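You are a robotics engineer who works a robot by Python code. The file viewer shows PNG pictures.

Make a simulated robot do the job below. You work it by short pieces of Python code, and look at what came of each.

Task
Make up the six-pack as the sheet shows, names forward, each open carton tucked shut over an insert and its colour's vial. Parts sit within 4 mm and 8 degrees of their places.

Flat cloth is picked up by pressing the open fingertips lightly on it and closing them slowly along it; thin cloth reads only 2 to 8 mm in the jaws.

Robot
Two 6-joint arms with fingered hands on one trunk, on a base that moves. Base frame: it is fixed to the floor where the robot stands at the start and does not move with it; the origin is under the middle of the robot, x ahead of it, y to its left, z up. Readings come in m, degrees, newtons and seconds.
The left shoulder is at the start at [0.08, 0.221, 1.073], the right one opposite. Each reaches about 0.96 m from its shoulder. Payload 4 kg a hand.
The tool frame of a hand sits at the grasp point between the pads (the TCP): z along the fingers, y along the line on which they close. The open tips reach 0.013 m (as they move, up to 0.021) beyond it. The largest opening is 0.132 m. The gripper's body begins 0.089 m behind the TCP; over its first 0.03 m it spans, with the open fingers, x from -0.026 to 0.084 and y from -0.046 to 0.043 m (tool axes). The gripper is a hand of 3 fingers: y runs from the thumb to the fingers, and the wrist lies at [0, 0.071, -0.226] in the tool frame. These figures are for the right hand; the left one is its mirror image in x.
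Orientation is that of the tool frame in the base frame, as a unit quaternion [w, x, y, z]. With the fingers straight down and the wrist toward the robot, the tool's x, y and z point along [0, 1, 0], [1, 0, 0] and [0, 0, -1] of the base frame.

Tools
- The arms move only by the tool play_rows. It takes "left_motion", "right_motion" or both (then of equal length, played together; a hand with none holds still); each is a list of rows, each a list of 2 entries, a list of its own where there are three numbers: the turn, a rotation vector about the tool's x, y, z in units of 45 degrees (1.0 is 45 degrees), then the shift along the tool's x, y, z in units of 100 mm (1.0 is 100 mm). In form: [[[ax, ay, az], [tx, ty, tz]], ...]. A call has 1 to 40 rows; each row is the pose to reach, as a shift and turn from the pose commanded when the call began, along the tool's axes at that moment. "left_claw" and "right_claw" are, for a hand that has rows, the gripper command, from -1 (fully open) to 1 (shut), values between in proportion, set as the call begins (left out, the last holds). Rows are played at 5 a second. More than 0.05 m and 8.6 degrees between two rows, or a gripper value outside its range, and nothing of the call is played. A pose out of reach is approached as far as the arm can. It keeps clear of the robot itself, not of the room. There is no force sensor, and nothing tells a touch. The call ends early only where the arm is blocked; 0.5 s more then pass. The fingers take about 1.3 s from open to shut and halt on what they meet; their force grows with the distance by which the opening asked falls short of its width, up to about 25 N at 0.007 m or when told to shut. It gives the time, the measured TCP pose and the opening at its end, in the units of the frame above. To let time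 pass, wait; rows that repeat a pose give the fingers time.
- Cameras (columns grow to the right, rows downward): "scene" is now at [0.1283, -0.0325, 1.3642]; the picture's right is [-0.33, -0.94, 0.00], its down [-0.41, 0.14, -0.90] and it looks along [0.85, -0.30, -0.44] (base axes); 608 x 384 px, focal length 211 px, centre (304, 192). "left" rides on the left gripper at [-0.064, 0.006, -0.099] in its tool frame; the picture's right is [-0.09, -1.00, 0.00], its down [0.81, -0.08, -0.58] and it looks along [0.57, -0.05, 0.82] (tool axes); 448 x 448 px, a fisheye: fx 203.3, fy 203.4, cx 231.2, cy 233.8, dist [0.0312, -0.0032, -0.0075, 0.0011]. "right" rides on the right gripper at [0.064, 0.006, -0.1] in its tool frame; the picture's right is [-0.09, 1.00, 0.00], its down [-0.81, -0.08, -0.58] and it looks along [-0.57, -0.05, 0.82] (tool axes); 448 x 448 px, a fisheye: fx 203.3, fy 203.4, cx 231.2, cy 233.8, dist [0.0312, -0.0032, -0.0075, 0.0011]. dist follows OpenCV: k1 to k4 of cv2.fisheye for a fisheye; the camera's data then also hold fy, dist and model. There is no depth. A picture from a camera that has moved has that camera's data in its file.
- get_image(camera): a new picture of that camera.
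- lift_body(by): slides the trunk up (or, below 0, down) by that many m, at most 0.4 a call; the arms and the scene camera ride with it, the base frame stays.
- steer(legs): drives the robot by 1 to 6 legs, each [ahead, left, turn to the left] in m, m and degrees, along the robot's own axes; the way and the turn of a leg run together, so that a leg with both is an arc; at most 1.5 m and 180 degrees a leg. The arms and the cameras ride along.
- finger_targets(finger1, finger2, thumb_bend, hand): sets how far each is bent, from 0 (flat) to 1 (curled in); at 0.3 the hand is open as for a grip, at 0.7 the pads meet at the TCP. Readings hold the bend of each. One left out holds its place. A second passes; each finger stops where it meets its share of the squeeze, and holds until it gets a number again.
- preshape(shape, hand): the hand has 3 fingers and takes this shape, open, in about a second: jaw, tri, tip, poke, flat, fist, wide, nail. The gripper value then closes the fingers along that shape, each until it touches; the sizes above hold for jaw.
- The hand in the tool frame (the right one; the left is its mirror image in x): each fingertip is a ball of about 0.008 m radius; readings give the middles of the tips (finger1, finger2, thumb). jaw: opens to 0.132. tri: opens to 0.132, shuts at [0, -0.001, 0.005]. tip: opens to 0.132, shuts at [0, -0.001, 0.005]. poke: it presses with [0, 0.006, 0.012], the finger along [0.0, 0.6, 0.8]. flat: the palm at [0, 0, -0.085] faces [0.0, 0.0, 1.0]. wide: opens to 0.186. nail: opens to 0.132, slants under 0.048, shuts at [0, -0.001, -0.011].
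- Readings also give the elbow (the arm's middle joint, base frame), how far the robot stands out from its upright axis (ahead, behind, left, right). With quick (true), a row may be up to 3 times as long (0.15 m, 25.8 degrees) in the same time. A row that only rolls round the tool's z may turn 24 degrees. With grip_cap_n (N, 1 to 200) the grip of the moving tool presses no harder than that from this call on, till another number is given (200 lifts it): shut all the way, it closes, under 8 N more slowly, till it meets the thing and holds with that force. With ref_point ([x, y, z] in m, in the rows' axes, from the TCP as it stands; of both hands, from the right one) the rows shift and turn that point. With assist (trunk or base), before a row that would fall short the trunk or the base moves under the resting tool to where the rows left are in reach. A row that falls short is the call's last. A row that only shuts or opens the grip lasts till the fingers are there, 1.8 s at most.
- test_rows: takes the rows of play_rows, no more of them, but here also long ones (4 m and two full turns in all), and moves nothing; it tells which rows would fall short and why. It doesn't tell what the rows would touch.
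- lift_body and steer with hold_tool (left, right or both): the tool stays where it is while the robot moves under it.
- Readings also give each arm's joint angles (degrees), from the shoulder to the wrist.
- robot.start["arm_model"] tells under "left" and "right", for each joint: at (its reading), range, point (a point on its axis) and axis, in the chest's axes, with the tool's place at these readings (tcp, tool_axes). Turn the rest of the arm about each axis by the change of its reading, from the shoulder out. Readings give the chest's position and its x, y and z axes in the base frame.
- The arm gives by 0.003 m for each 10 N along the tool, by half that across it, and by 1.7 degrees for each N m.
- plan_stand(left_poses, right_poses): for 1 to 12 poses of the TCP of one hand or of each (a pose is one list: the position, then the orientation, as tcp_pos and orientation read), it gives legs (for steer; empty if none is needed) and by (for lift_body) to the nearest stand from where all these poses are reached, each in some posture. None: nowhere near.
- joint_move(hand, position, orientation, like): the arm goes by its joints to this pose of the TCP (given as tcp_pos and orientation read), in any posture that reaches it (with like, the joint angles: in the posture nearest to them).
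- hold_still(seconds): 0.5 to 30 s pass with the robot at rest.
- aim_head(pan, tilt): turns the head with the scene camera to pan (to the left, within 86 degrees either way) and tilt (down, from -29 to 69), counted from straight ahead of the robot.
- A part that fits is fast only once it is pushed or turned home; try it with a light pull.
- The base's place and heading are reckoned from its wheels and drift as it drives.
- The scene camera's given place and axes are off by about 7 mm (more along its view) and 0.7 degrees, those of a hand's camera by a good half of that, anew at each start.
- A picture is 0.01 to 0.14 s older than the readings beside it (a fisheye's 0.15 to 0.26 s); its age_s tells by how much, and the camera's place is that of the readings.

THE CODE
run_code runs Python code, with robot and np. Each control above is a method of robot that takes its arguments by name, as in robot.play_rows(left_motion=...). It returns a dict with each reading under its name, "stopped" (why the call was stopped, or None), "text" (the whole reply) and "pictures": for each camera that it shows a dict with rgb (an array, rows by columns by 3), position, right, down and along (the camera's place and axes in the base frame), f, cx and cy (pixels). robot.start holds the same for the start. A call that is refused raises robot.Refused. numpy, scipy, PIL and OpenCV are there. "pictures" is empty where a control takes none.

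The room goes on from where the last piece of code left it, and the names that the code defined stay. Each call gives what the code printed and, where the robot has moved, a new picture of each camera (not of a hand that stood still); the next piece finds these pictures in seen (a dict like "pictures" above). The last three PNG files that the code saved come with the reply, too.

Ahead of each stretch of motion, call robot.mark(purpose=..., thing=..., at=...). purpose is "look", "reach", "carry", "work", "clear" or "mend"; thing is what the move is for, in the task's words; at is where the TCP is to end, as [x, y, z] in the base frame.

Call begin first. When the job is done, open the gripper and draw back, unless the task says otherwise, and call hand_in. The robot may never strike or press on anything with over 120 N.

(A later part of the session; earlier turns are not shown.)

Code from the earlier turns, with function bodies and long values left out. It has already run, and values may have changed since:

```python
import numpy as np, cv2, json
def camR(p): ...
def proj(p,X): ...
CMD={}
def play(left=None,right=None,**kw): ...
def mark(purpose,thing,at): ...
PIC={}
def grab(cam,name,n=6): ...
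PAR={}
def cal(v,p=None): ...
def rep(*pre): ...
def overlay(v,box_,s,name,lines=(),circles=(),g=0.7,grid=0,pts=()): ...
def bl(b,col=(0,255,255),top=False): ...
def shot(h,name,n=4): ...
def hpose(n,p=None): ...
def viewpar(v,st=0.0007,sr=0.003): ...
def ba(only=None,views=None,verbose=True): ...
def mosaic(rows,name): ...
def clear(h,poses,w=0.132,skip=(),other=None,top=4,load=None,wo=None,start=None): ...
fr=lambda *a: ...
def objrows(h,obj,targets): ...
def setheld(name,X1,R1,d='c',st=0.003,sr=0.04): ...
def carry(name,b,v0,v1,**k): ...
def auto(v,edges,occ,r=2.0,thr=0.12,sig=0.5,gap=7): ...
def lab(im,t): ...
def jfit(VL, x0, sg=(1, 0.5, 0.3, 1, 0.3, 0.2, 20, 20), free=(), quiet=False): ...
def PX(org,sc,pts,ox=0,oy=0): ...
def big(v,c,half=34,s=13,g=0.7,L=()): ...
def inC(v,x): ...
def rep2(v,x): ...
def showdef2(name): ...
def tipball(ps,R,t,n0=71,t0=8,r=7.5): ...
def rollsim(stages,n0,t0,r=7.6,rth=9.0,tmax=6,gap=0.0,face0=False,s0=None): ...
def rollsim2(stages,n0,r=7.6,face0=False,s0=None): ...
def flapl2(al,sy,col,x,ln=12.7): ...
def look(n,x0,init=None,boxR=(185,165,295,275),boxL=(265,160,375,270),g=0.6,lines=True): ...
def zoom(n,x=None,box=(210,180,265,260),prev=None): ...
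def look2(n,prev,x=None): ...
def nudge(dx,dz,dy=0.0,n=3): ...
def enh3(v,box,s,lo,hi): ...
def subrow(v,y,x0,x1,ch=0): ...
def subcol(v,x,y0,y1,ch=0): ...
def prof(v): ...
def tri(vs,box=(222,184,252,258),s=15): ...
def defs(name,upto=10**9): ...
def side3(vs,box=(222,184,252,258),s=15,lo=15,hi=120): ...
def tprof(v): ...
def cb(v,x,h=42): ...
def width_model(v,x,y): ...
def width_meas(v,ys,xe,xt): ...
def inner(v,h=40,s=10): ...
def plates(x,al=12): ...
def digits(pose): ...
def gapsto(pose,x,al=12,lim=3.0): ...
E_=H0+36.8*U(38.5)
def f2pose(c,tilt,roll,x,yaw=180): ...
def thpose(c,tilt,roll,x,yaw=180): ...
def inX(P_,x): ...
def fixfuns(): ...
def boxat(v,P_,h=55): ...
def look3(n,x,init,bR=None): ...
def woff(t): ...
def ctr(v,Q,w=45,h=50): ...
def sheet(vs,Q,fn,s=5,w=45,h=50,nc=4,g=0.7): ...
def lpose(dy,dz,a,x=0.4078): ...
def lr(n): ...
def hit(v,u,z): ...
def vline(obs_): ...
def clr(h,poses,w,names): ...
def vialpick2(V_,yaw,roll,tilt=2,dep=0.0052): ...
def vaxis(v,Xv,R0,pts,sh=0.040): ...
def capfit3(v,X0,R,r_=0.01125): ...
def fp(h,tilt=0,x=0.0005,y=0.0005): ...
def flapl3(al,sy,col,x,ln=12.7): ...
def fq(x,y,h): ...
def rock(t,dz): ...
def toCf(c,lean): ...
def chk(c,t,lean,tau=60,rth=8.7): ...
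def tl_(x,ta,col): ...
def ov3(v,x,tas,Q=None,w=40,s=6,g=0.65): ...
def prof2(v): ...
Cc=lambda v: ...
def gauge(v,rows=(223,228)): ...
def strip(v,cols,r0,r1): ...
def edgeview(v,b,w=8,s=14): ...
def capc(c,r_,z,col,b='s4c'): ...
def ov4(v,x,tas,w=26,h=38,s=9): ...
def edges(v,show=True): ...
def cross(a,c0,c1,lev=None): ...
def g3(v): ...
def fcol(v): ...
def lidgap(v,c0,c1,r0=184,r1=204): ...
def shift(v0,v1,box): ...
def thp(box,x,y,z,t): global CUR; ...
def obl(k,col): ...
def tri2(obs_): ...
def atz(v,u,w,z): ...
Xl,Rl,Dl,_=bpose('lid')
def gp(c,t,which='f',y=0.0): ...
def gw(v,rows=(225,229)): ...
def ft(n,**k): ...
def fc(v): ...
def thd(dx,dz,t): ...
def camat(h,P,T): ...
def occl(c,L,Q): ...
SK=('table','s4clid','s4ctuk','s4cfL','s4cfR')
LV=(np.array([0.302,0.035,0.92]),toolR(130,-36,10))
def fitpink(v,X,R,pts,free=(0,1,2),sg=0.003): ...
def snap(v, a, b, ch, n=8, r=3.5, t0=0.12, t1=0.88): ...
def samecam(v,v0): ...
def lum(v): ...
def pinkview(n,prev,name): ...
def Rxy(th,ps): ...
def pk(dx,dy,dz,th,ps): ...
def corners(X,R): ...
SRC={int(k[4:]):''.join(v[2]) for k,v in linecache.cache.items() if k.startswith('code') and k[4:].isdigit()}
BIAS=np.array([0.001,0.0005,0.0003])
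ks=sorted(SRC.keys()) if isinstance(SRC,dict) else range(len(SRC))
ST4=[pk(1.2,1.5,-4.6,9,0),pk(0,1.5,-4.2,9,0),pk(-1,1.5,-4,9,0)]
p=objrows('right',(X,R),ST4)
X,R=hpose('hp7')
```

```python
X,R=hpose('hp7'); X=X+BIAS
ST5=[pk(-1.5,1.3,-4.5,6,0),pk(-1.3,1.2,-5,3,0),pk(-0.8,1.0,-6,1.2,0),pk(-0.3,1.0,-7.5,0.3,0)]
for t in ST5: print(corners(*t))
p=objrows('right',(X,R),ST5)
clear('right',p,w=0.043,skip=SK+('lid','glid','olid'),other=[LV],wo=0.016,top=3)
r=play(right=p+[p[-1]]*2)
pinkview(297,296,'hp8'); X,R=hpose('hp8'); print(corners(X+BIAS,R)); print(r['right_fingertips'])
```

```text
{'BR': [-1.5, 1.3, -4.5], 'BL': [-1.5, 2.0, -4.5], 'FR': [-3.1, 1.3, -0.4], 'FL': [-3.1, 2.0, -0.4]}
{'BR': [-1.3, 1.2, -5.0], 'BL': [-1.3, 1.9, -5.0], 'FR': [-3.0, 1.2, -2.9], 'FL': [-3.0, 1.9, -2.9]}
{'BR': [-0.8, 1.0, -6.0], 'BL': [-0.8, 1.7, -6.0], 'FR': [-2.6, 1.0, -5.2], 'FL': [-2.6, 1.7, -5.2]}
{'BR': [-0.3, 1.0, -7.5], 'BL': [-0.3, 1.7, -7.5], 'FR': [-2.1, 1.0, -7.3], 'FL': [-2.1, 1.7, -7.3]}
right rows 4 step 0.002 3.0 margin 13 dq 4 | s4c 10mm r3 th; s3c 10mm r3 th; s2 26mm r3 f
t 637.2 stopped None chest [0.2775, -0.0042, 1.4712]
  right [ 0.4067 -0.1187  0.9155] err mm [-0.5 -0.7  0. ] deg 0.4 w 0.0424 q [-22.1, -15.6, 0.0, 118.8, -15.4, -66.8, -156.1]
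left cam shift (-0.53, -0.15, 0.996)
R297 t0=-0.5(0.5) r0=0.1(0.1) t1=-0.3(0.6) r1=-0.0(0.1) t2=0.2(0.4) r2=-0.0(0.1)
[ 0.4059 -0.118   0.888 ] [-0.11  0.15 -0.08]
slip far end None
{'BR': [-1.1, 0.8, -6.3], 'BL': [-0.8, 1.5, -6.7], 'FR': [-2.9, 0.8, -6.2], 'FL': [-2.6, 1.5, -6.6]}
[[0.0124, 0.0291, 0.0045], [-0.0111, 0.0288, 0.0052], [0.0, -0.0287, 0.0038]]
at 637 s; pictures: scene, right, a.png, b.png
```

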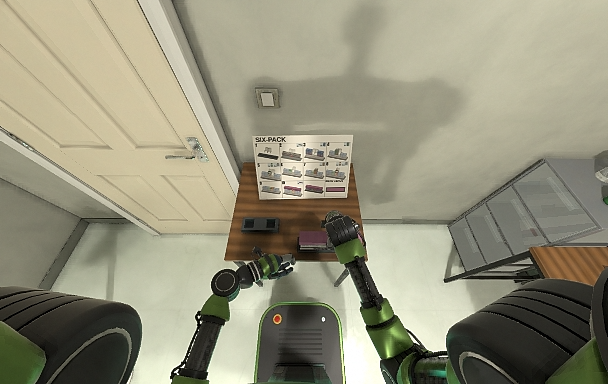

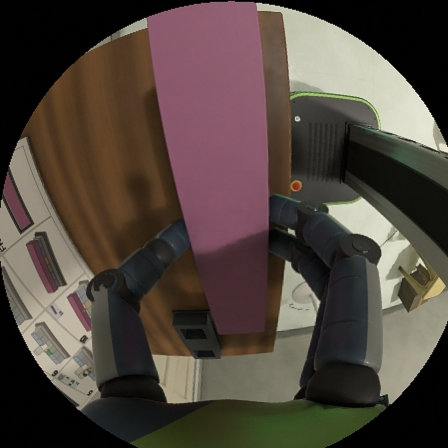

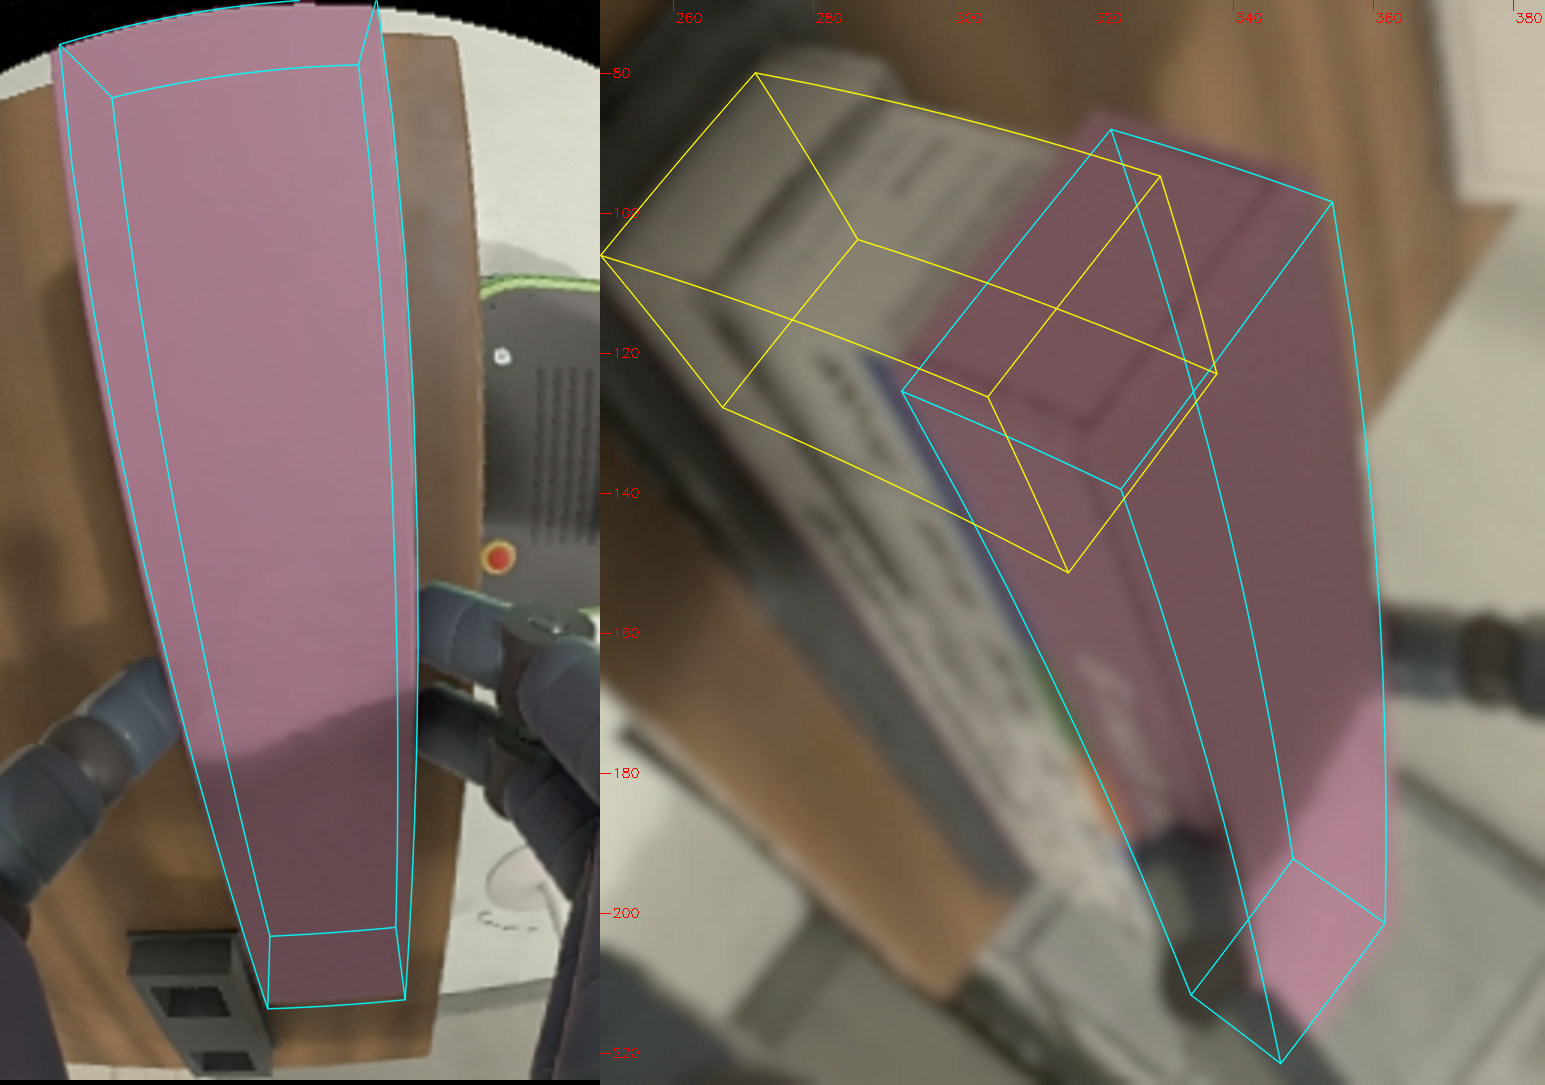

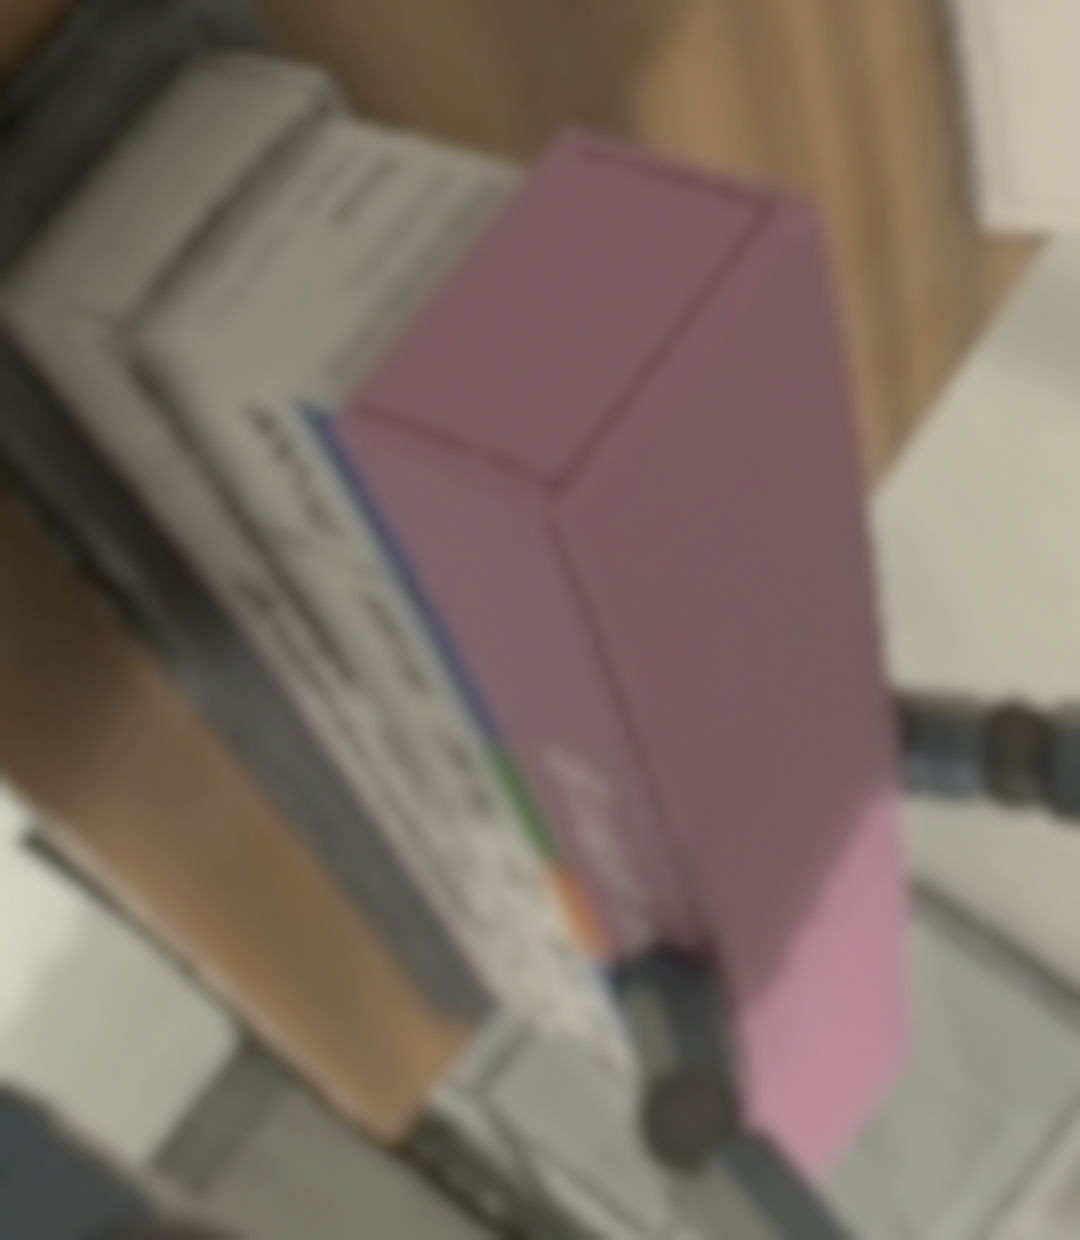

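```python
mosaic([[overlay('R296',(140,0,290,70),8,None,bl('hp7'),g=0.7,grid=10)],[overlay('R297',(140,0,290,70),8,None,bl('hp8'),g=0.7,grid=10)]],'a.png')
mosaic([[overlay('R296',(170,290,310,350),8,None,bl('hp7'),g=0.6,grid=10)],[overlay('R297',(170,290,310,350),8,None,bl('hp8'),g=0.6,grid=10)]],'b.png')
p=grab('scene','S297',12)
mosaic([[overlay('S297',(285,215,375,270),14,None,g=0.65)]],'c.png')
```

```text
at 637 s; pictures: a.png, b.png, c.png
```

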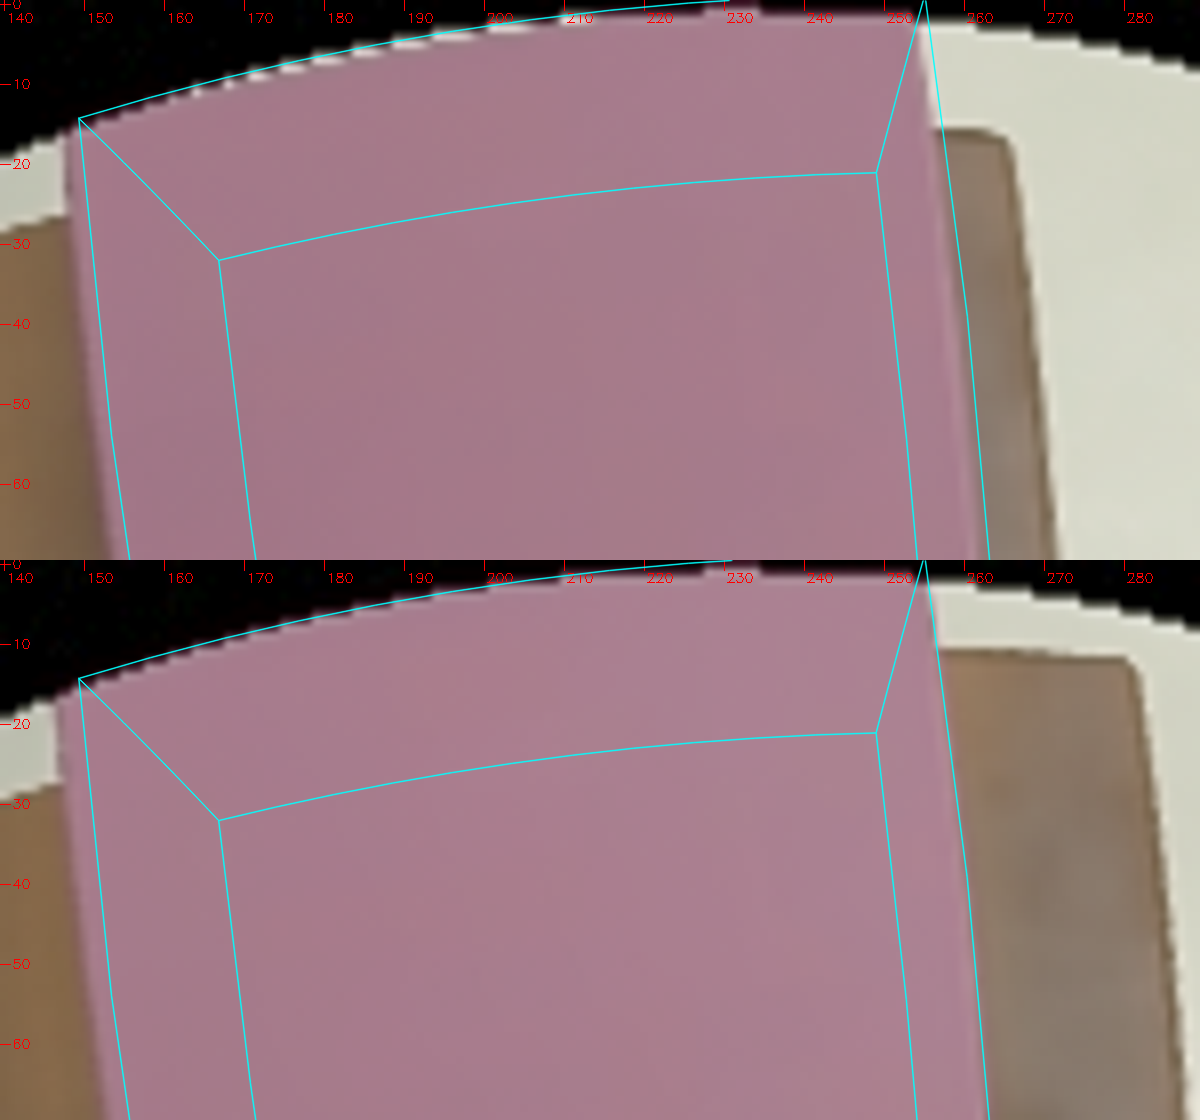

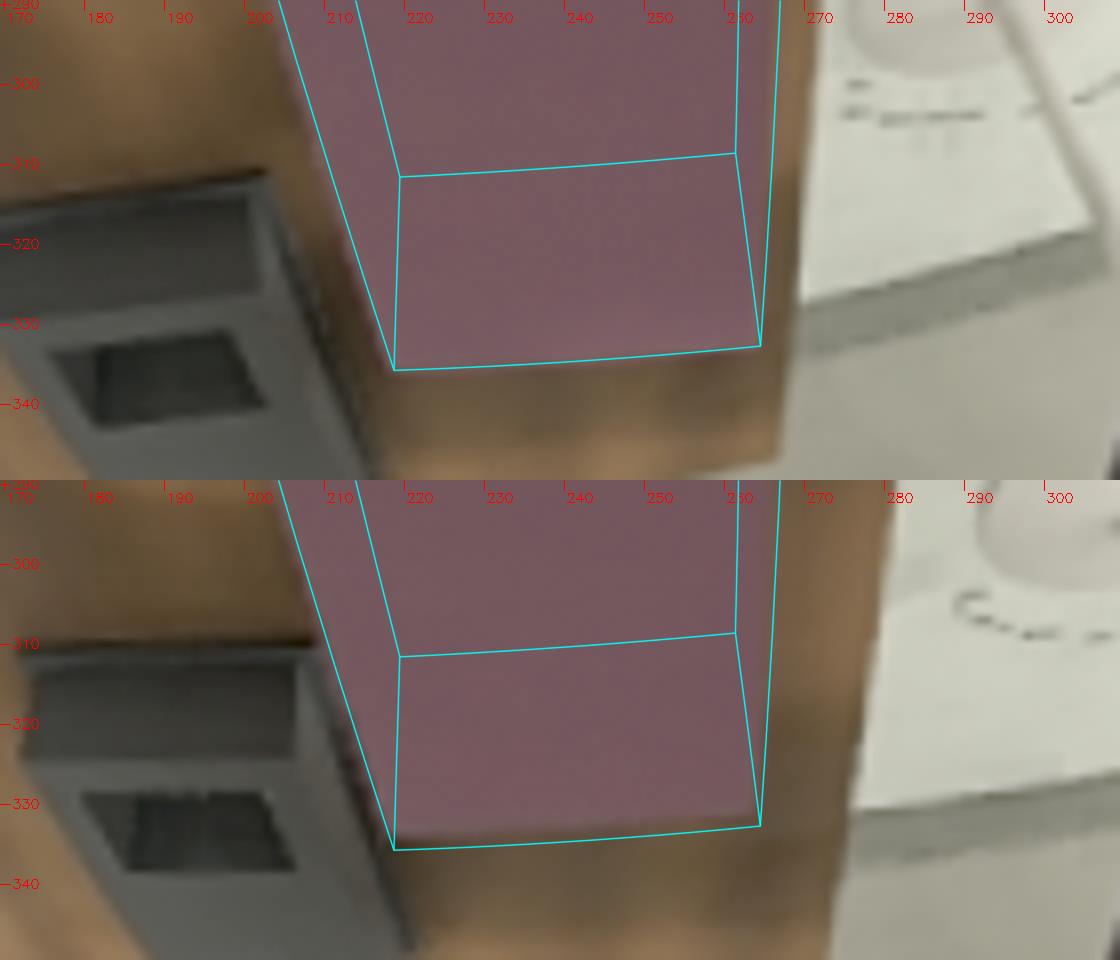

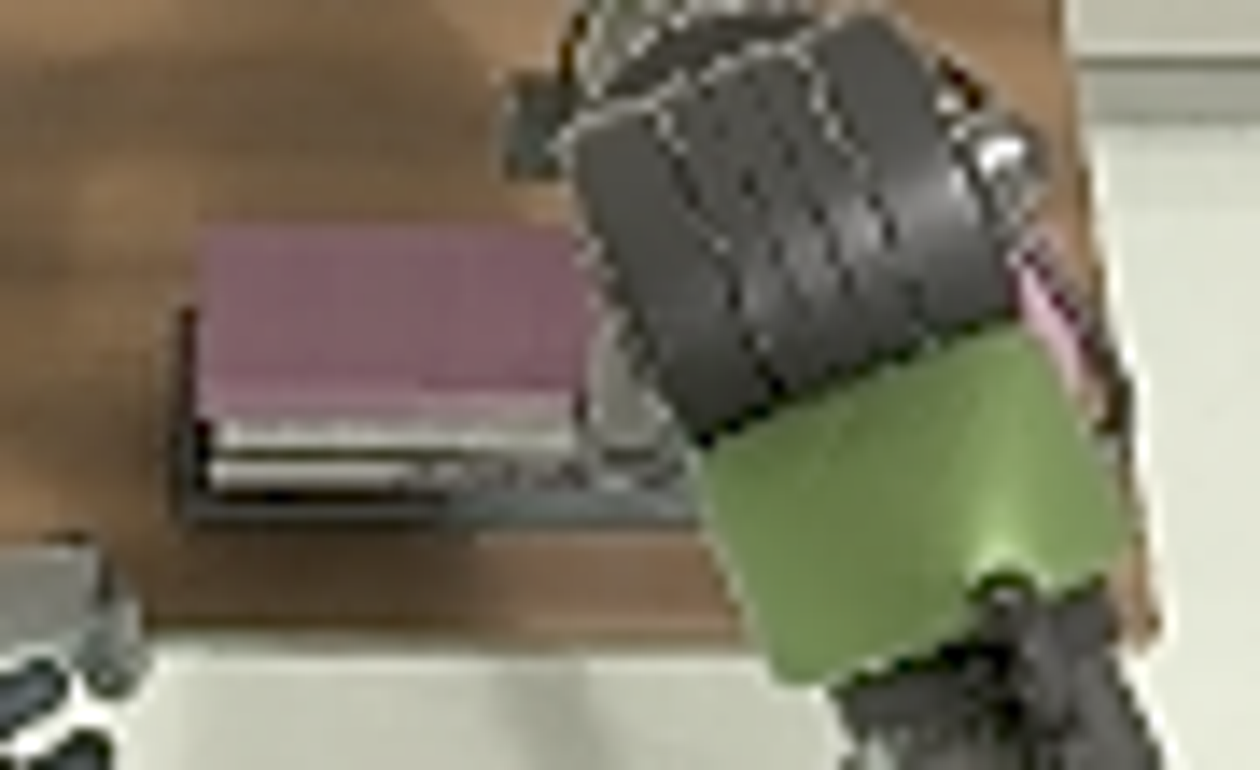

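```python
X,R=hpose('hp8'); ch=(1,-1,0)
def pj(v,Xp): return proj(cal(v),Xp) if 'proj' in globals() else None
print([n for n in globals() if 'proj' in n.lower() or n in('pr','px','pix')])
showdef2('bl'); print(Dl)
```

```text
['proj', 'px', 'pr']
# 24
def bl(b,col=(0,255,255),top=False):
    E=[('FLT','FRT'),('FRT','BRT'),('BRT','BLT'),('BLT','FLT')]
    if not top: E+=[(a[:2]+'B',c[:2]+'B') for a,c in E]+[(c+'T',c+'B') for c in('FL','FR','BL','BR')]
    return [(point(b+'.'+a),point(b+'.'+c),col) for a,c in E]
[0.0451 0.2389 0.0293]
at 637 s; pictures: none, as the robot has not moved
```

```python
showdef2('proj')
CS={a+b+c:np.array([sx*Dl[0]/2,sy*Dl[1]/2,z]) for a,sx in(('F',-1),('B',1)) for b,sy in(('L',1),('R',-1)) for c,z in(('B',0),('T',Dl[2]))}
def snap3(v,X,R,edge,ch,ts,r=4.5):
    from scipy.ndimage import map_coordinates,gaussian_filter1d
    A=PIC[v]['rgb'].astype(float)@np.array(ch,float); a,b=[X+R@CS[n] for n in edge.split('-')]; out=[]; s=np.arange(-r,r+0.01,0.1); p=cal(v)
    for t in ts:
        c=np.array(proj(p,a+(b-a)*t)).ravel()[:2]; c2=np.array(proj(p,a+(b-a)*(t+0.01))).ravel()[:2]; d=(c2-c)/np.linalg.norm(c2-c); nn=np.array([-d[1],d[0]])
        pr_=np.mean([map_coordinates(A,[(c[1]+k*d[1]+s*nn[1]),(c[0]+k*d[0]+s*nn[0])],order=3) for k in(-1,0,1)],0)
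        g=np.abs(np.gradient(gaussian_filter1d(pr_,4))); out.append(c+s[g.argmax()]*nn)
    return out
def fitR(v,name):
    X,R=hpose(name); ch=(0.5,-1,0.5)
    pts={'FLT-BLT':snap3(v,X,R,'FLT-BLT',ch,np.linspace(0.15,0.85,6)),
         'FLT-FRT':snap3(v,X,R,'FLT-FRT',ch,[0.05,0.12,0.2,0.3,0.62,0.7,0.78,0.85,0.92]),
         'BLT-BRT':snap3(v,X,R,'BLT-BRT',ch,[0.05,0.12,0.2,0.3,0.62,0.7,0.78,0.85,0.92])}
    return pts
for v,nm in(('R289','hp1'),('R296','hp7'),('R297','hp8')):
    if v=='R289': carry('tmp0','lid','R289','R289') if False else None
    try:
        X,R=hpose(nm); pts=fitR(v,nm); print(v); X1,R1=fitpink(v,X,R,pts,sg=(0.002,0.0007,0.002)); print(corners(X1+BIAS,R1))
    except Exception as e: print(v,'ERR',e)
```

```text
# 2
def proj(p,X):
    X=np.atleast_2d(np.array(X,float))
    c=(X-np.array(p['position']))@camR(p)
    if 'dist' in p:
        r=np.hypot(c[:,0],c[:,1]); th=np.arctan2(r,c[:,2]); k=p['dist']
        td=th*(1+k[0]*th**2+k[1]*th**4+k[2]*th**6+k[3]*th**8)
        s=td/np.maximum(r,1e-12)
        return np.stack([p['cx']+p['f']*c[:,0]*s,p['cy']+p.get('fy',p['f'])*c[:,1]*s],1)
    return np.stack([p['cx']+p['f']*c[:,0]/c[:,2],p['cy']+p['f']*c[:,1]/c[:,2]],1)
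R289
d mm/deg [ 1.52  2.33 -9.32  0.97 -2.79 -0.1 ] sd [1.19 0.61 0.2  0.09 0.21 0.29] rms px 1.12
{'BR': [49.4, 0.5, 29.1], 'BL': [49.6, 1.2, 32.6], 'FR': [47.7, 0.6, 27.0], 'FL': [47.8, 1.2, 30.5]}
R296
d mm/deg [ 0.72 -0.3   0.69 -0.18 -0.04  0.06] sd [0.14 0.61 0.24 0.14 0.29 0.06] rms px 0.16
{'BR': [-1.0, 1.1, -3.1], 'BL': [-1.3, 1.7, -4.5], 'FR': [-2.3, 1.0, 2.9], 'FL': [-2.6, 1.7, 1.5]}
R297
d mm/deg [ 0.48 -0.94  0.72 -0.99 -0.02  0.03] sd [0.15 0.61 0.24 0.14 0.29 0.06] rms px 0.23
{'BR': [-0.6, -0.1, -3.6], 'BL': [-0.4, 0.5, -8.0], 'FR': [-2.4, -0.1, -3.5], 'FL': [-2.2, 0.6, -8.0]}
at 637 s; pictures: none, as the robot has not moved
```

```python
def pinkfit(v,name):
    for it in range(2):
        X,R=hpose(name); X1,R1=fitpink(v,X,R,fitR(v,name),sg=(0.002,0.0007,0.002)); setheld(name,X1,R1,'lid')
    print(corners(X1+BIAS,R1)); return X1,R1
X,R=pinkfit('R297','hp8'); X=X+BIAS
ST6=[pk(-0.2,0.3,-6.5,0,-0.45),pk(0.3,0.5,-9.5,0,0)]
for t in ST6: print(corners(*t))
p=objrows('right',(X,R),ST6)
r=play(right=p+[p[-1]]*2)
def pinkview2(n,prev,name,pname):
    shot('right','R%d'%n,12); shot('left','L%d'%n,12); print('left cam shift',shift('L290','L%d'%n,(228,62,285,125))); samecam('L%d'%n,'L290'); v='R%d'%n; viewpar(v)
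    for k in range(3): PAR[f'{v}.t{k}']=PAR[f'R{prev}.t{k}']; PAR[f'{v}.r{k}']=PAR[f'R{prev}.r{k}']
    for r_ in(3,2,1.5):
        auto(v,E_('table','top'),[],r=r_); ba(only=fr(),views=[v],verbose=False)
    rep(v)
    X,R=hpose(pname); c0,c1=cal('R%d'%prev),cal(v); D=camR(c1)@camR(c0).T
    setheld(name,c1['position']+D@(X-c0['position']),D@R,'lid'); print('carried',corners(hpose(name)[0]+BIAS,hpose(name)[1]))
    X,R=pinkfit(v,name)
    mosaic([[overlay(v,(130,0,330,360),3,None,bl(name),g=0.7),overlay('L%d'%n,(250,70,385,225),7,None,bl(name)+bl('s1b',(255,255,0)),g=0.7,grid=20)]],'a.png')
    mosaic([[overlay('L%d'%n,(250,70,385,225),8,None,g=0.65)]],'b.png')
pinkview2(298,297,'hp9','hp8')
```

```text
d mm/deg [ 0.48 -0.94  0.72 -0.99 -0.02  0.03] sd [0.15 0.61 0.24 0.14 0.29 0.06] rms px 0.23
d mm/deg [-0.01 -0.19  0.13 -0.14  0.   -0.01] sd [0.15 0.61 0.24 0.14 0.29 0.06] rms px 0.16
{'BR': [-0.6, -0.3, -3.2], 'BL': [-0.4, 0.3, -8.2], 'FR': [-2.4, -0.3, -3.1], 'FL': [-2.2, 0.4, -8.1]}
{'BR': [-0.2, 0.3, -6.5], 'BL': [-0.2, 1.0, -8.3], 'FR': [-2.0, 0.3, -6.5], 'FL': [-2.0, 1.0, -8.3]}
{'BR': [0.3, 0.5, -9.5], 'BL': [0.3, 1.2, -9.5], 'FR': [-1.5, 0.5, -9.5], 'FL': [-1.5, 1.2, -9.5]}
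t 638.1 stopped None chest [0.2775, -0.0042, 1.4712]
  right [ 0.4069 -0.1187  0.9122] err mm [-1.  -1.   0.6] deg 0.4 w 0.0424 q [-21.1, -15.9, 0.0, 118.6, -13.6, -65.5, -156.6]
left cam shift (-0.54, -0.31, 0.996)
R298 t0=-0.8(0.5) r0=0.2(0.1) t1=-0.3(0.7) r1=0.0(0.1) t2=0.6(0.6) r2=0.0(0.1)
carried {'BR': [0.8, 1.3, -8.9], 'BL': [0.7, 2.0, -8.4], 'FR': [-1.0, 1.3, -8.8], 'FL': [-1.1, 2.0, -8.3]}
d mm/deg [ 0.   -0.41  0.09 -0.18 -0.04  0.03] sd [0.15 0.61 0.23 0.14 0.29 0.06] rms px 0.18
d mm/deg [ 0.02 -0.25  0.05  0.02 -0.03 -0.01] sd [0.15 0.61 0.23 0.14 0.29 0.06] rms px 0.18
{'BR': [0.9, 0.7, -8.4], 'BL': [0.7, 1.4, -8.6], 'FR': [-0.9, 0.7, -8.3], 'FL': [-1.1, 1.4, -8.5]}
at 638 s; pictures: scene, a.png, b.png
```

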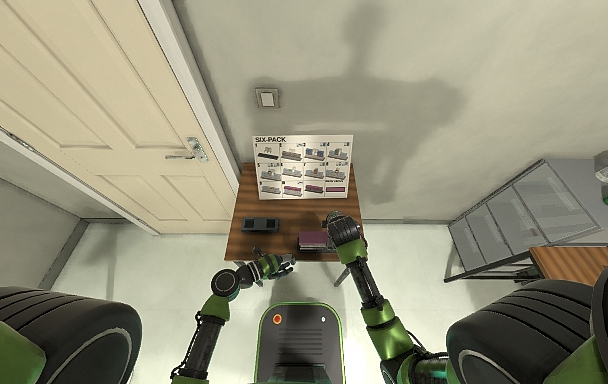

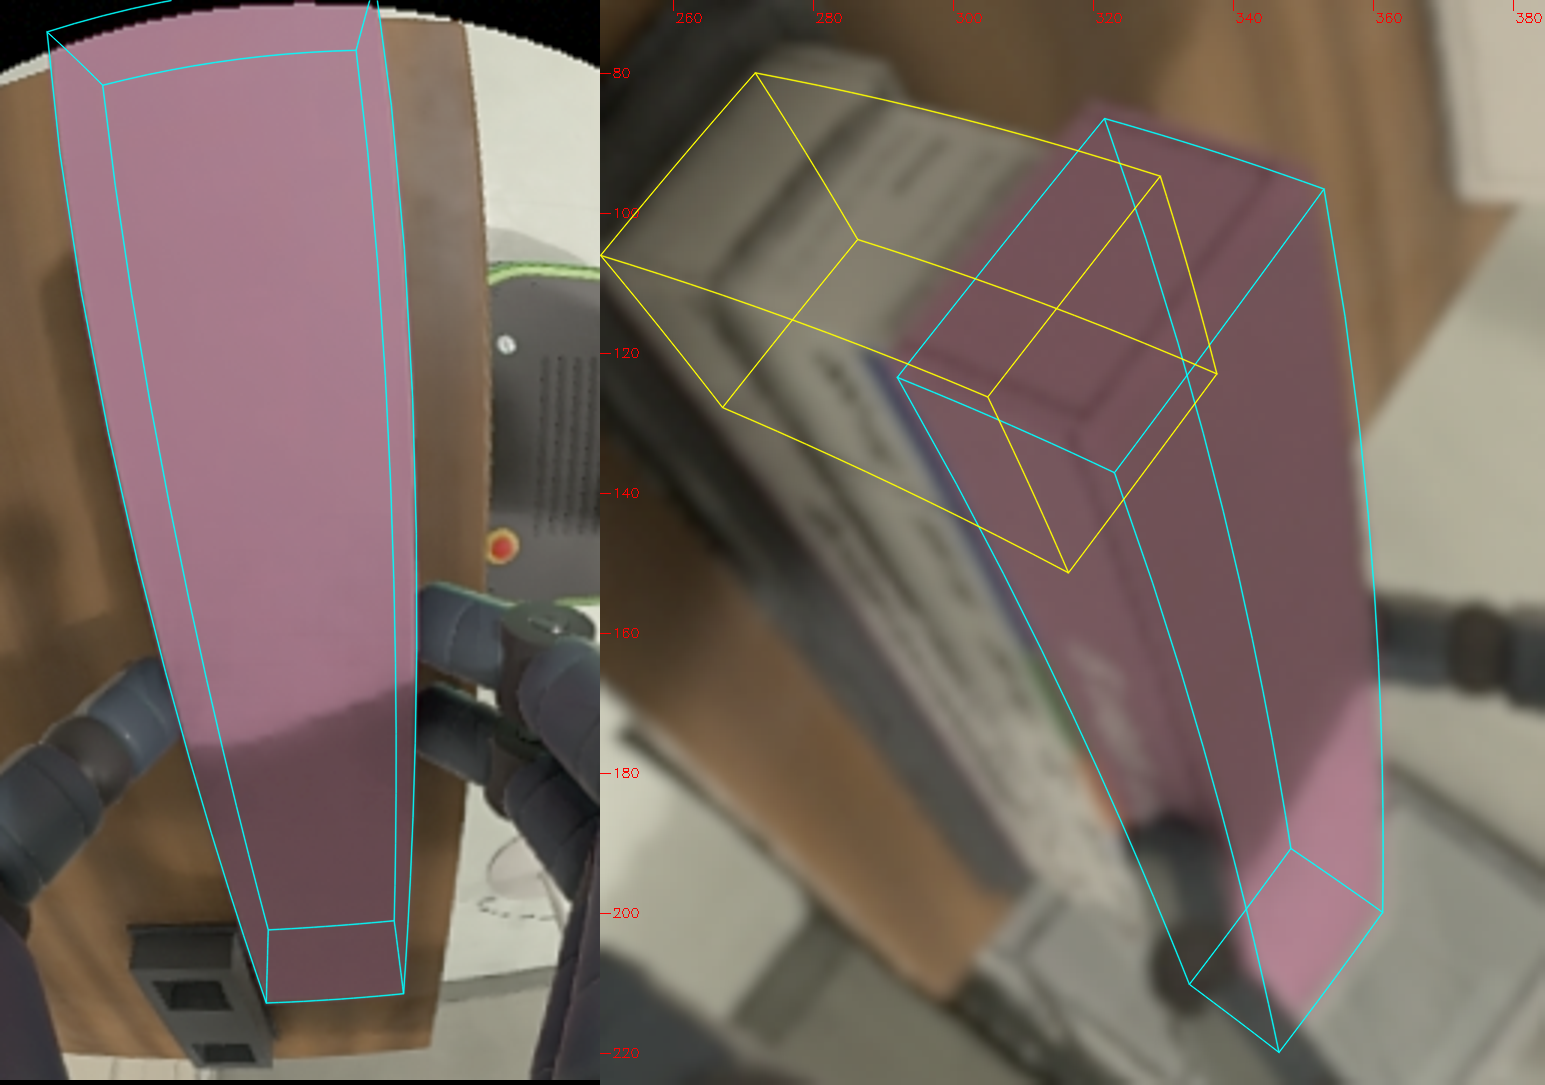

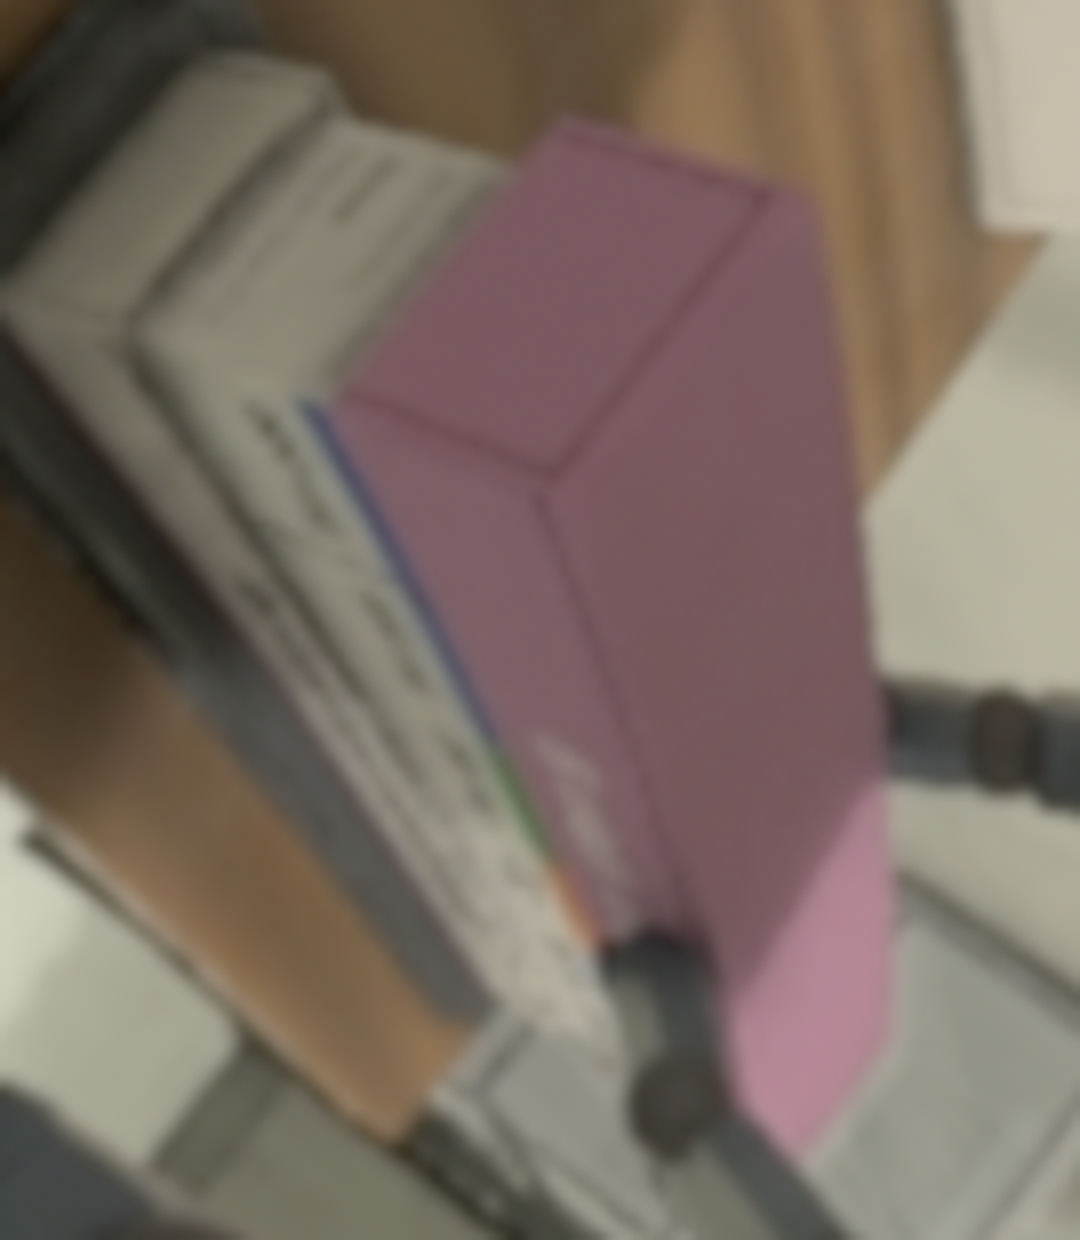

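```python
P,T=CMD['right']
p=[(P+[-0.0001*k,0,-dz/1000],T) for k,dz in enumerate((2,4,5.5,7,8.5,9.5))]
clear('right',p,w=0.043,skip=SK+('lid','glid','olid'),other=[LV],wo=0.016,top=3)
mark('carry','pink lid',P+[0,0,-0.018])
r=play(right=p+[p[-1]]*2)
pinkview2(299,298,'hp10','hp9'); print(r['right_fingertips'])
```

```text
right rows 6 step 0.002 0.0 margin 15 dq 0 | s4c 1mm r5 th; s3c 1mm r5 th; s2 22mm r5 f
t 639.8 stopped None chest [0.2773, -0.0041, 1.4713]
  right [ 0.4086 -0.1185  0.901 ] err mm [ 1.3 -0.8 -1.1] deg 0.4 w 0.0424 q [-21.0, -16.0, 0.0, 116.9, -13.7, -63.7, -156.2]
left cam shift (-0.54, -0.45, 0.99)
R299 t0=-0.6(0.5) r0=0.1(0.1) t1=-0.1(0.7) r1=-0.2(0.1) t2=0.1(0.6) r2=-0.1(0.1)
carried {'BR': [1.0, -0.7, -18.5], 'BL': [0.9, 0.0, -18.3], 'FR': [-0.8, -0.7, -18.6], 'FL': [-0.9, 0.0, -18.3]}
d mm/deg [ 0.   -0.   -0.    0.06  0.01  0.01] sd [0.15 0.61 0.23 0.14 0.29 0.06] rms px 0.13
d mm/deg [-0.   -0.05 -0.    0.02  0.01  0.  ] sd [0.15 0.61 0.23 0.14 0.29 0.06] rms px 0.13
{'BR': [1.1, -0.7, -18.7], 'BL': [0.9, -0.0, -18.1], 'FR': [-0.7, -0.7, -18.7], 'FL': [-0.9, -0.0, -18.2]}
[[0.0124, 0.0291, 0.0045], [-0.0111, 0.0288, 0.0052], [0.0, -0.0287, 0.0038]]
at 640 s; pictures: scene, right, a.png, b.png
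```

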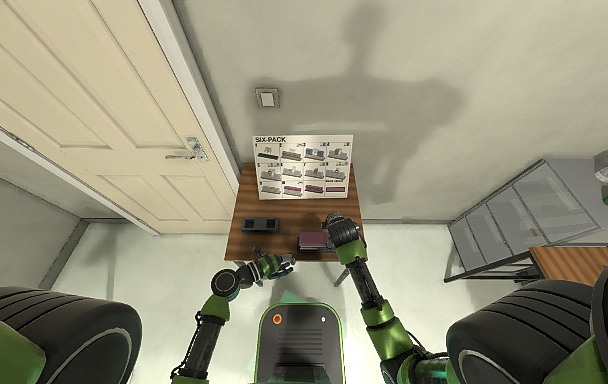

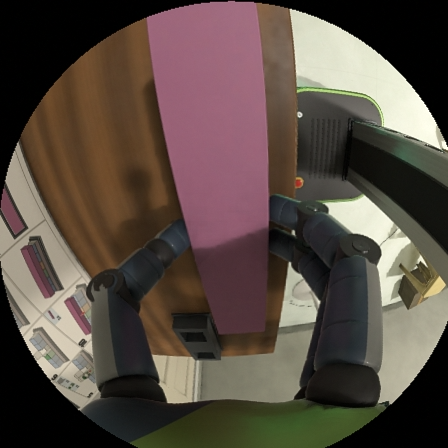

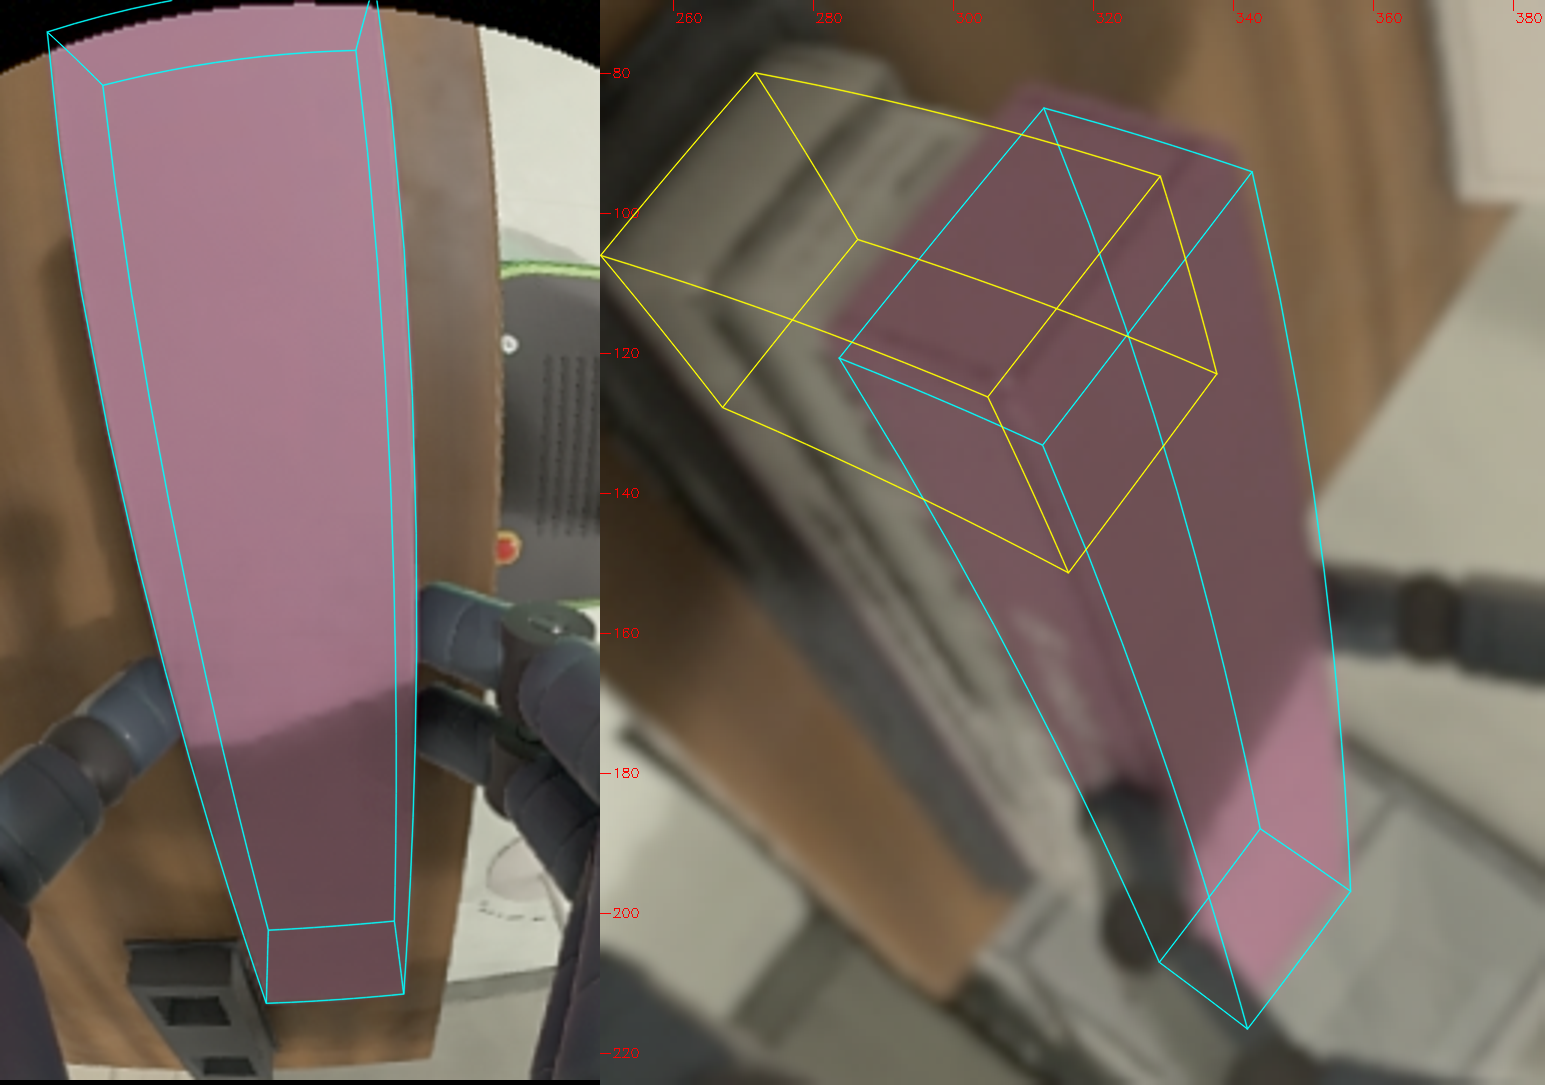

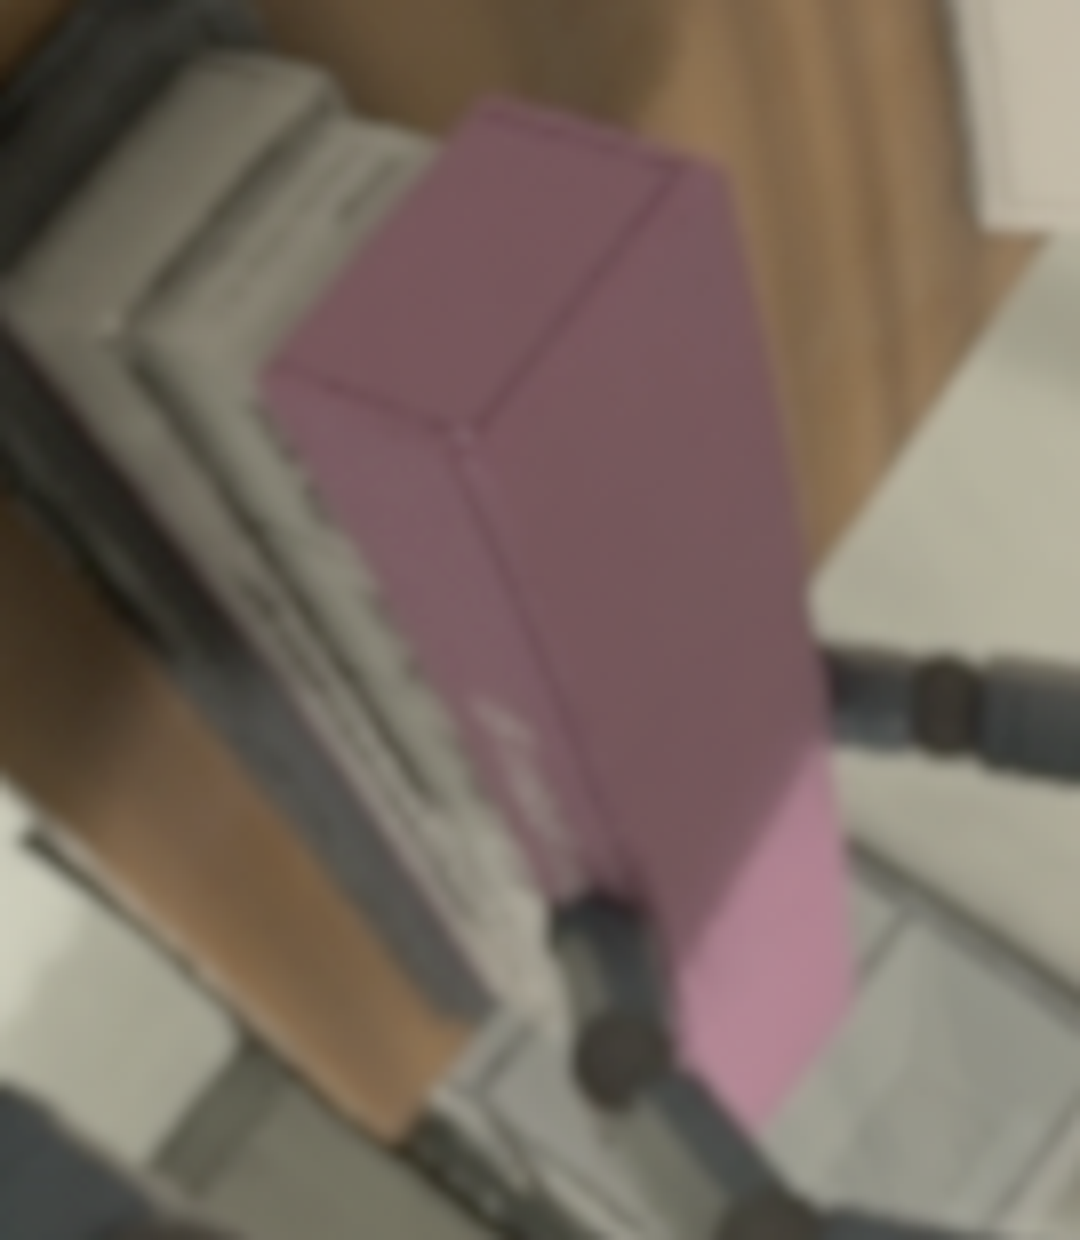

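```python
P,T=CMD['right']
p=[(P+[-0.0001*k,0.0001*k,-dz/1000],T) for k,dz in enumerate((2.5,4.5,6.5,8,9.2,10.2))]
mark('work','pink lid',p[-1][0])
r=play(right=p+[p[-1]]*3)
pinkview2(300,299,'hp11','hp10'); print(r['right_fingertips'])
```

```text
t 641.7 stopped None chest [0.2762, -0.0042, 1.4716]
  right [ 0.4072 -0.1195  0.8954] err mm [ 0.3 -2.3  3.5] deg 0.2 w 0.0425 q [-21.0, -16.2, 0.0, 116.0, -14.0, -62.4, -155.9]
left cam shift (-0.55, -0.74, 0.969)
R300 t0=-1.4(0.5) r0=0.1(0.1) t1=-0.3(0.7) r1=-0.0(0.1) t2=0.8(0.6) r2=-0.0(0.1)
carried {'BR': [0.4, 0.3, -25.2], 'BL': [0.3, 1.0, -24.6], 'FR': [-1.4, 0.2, -25.3], 'FL': [-1.5, 0.9, -24.7]}
d mm/deg [ 0.12 -0.01  0.94  0.   -0.01 -0.03] sd [0.15 0.61 0.23 0.14 0.29 0.06] rms px 0.12
d mm/deg [-0.01  0.02 -0.01 -0.01 -0.01  0.01] sd [0.15 0.61 0.23 0.14 0.29 0.06] rms px 0.14
{'BR': [0.5, 0.3, -24.2], 'BL': [0.4, 1.0, -23.7], 'FR': [-1.3, 0.2, -24.4], 'FL': [-1.4, 0.9, -23.8]}
[[0.0125, 0.029, 0.0056], [-0.0111, 0.0288, 0.0052], [0.0, -0.0287, 0.0038]]
at 642 s; pictures: scene, right, a.png, b.png
```

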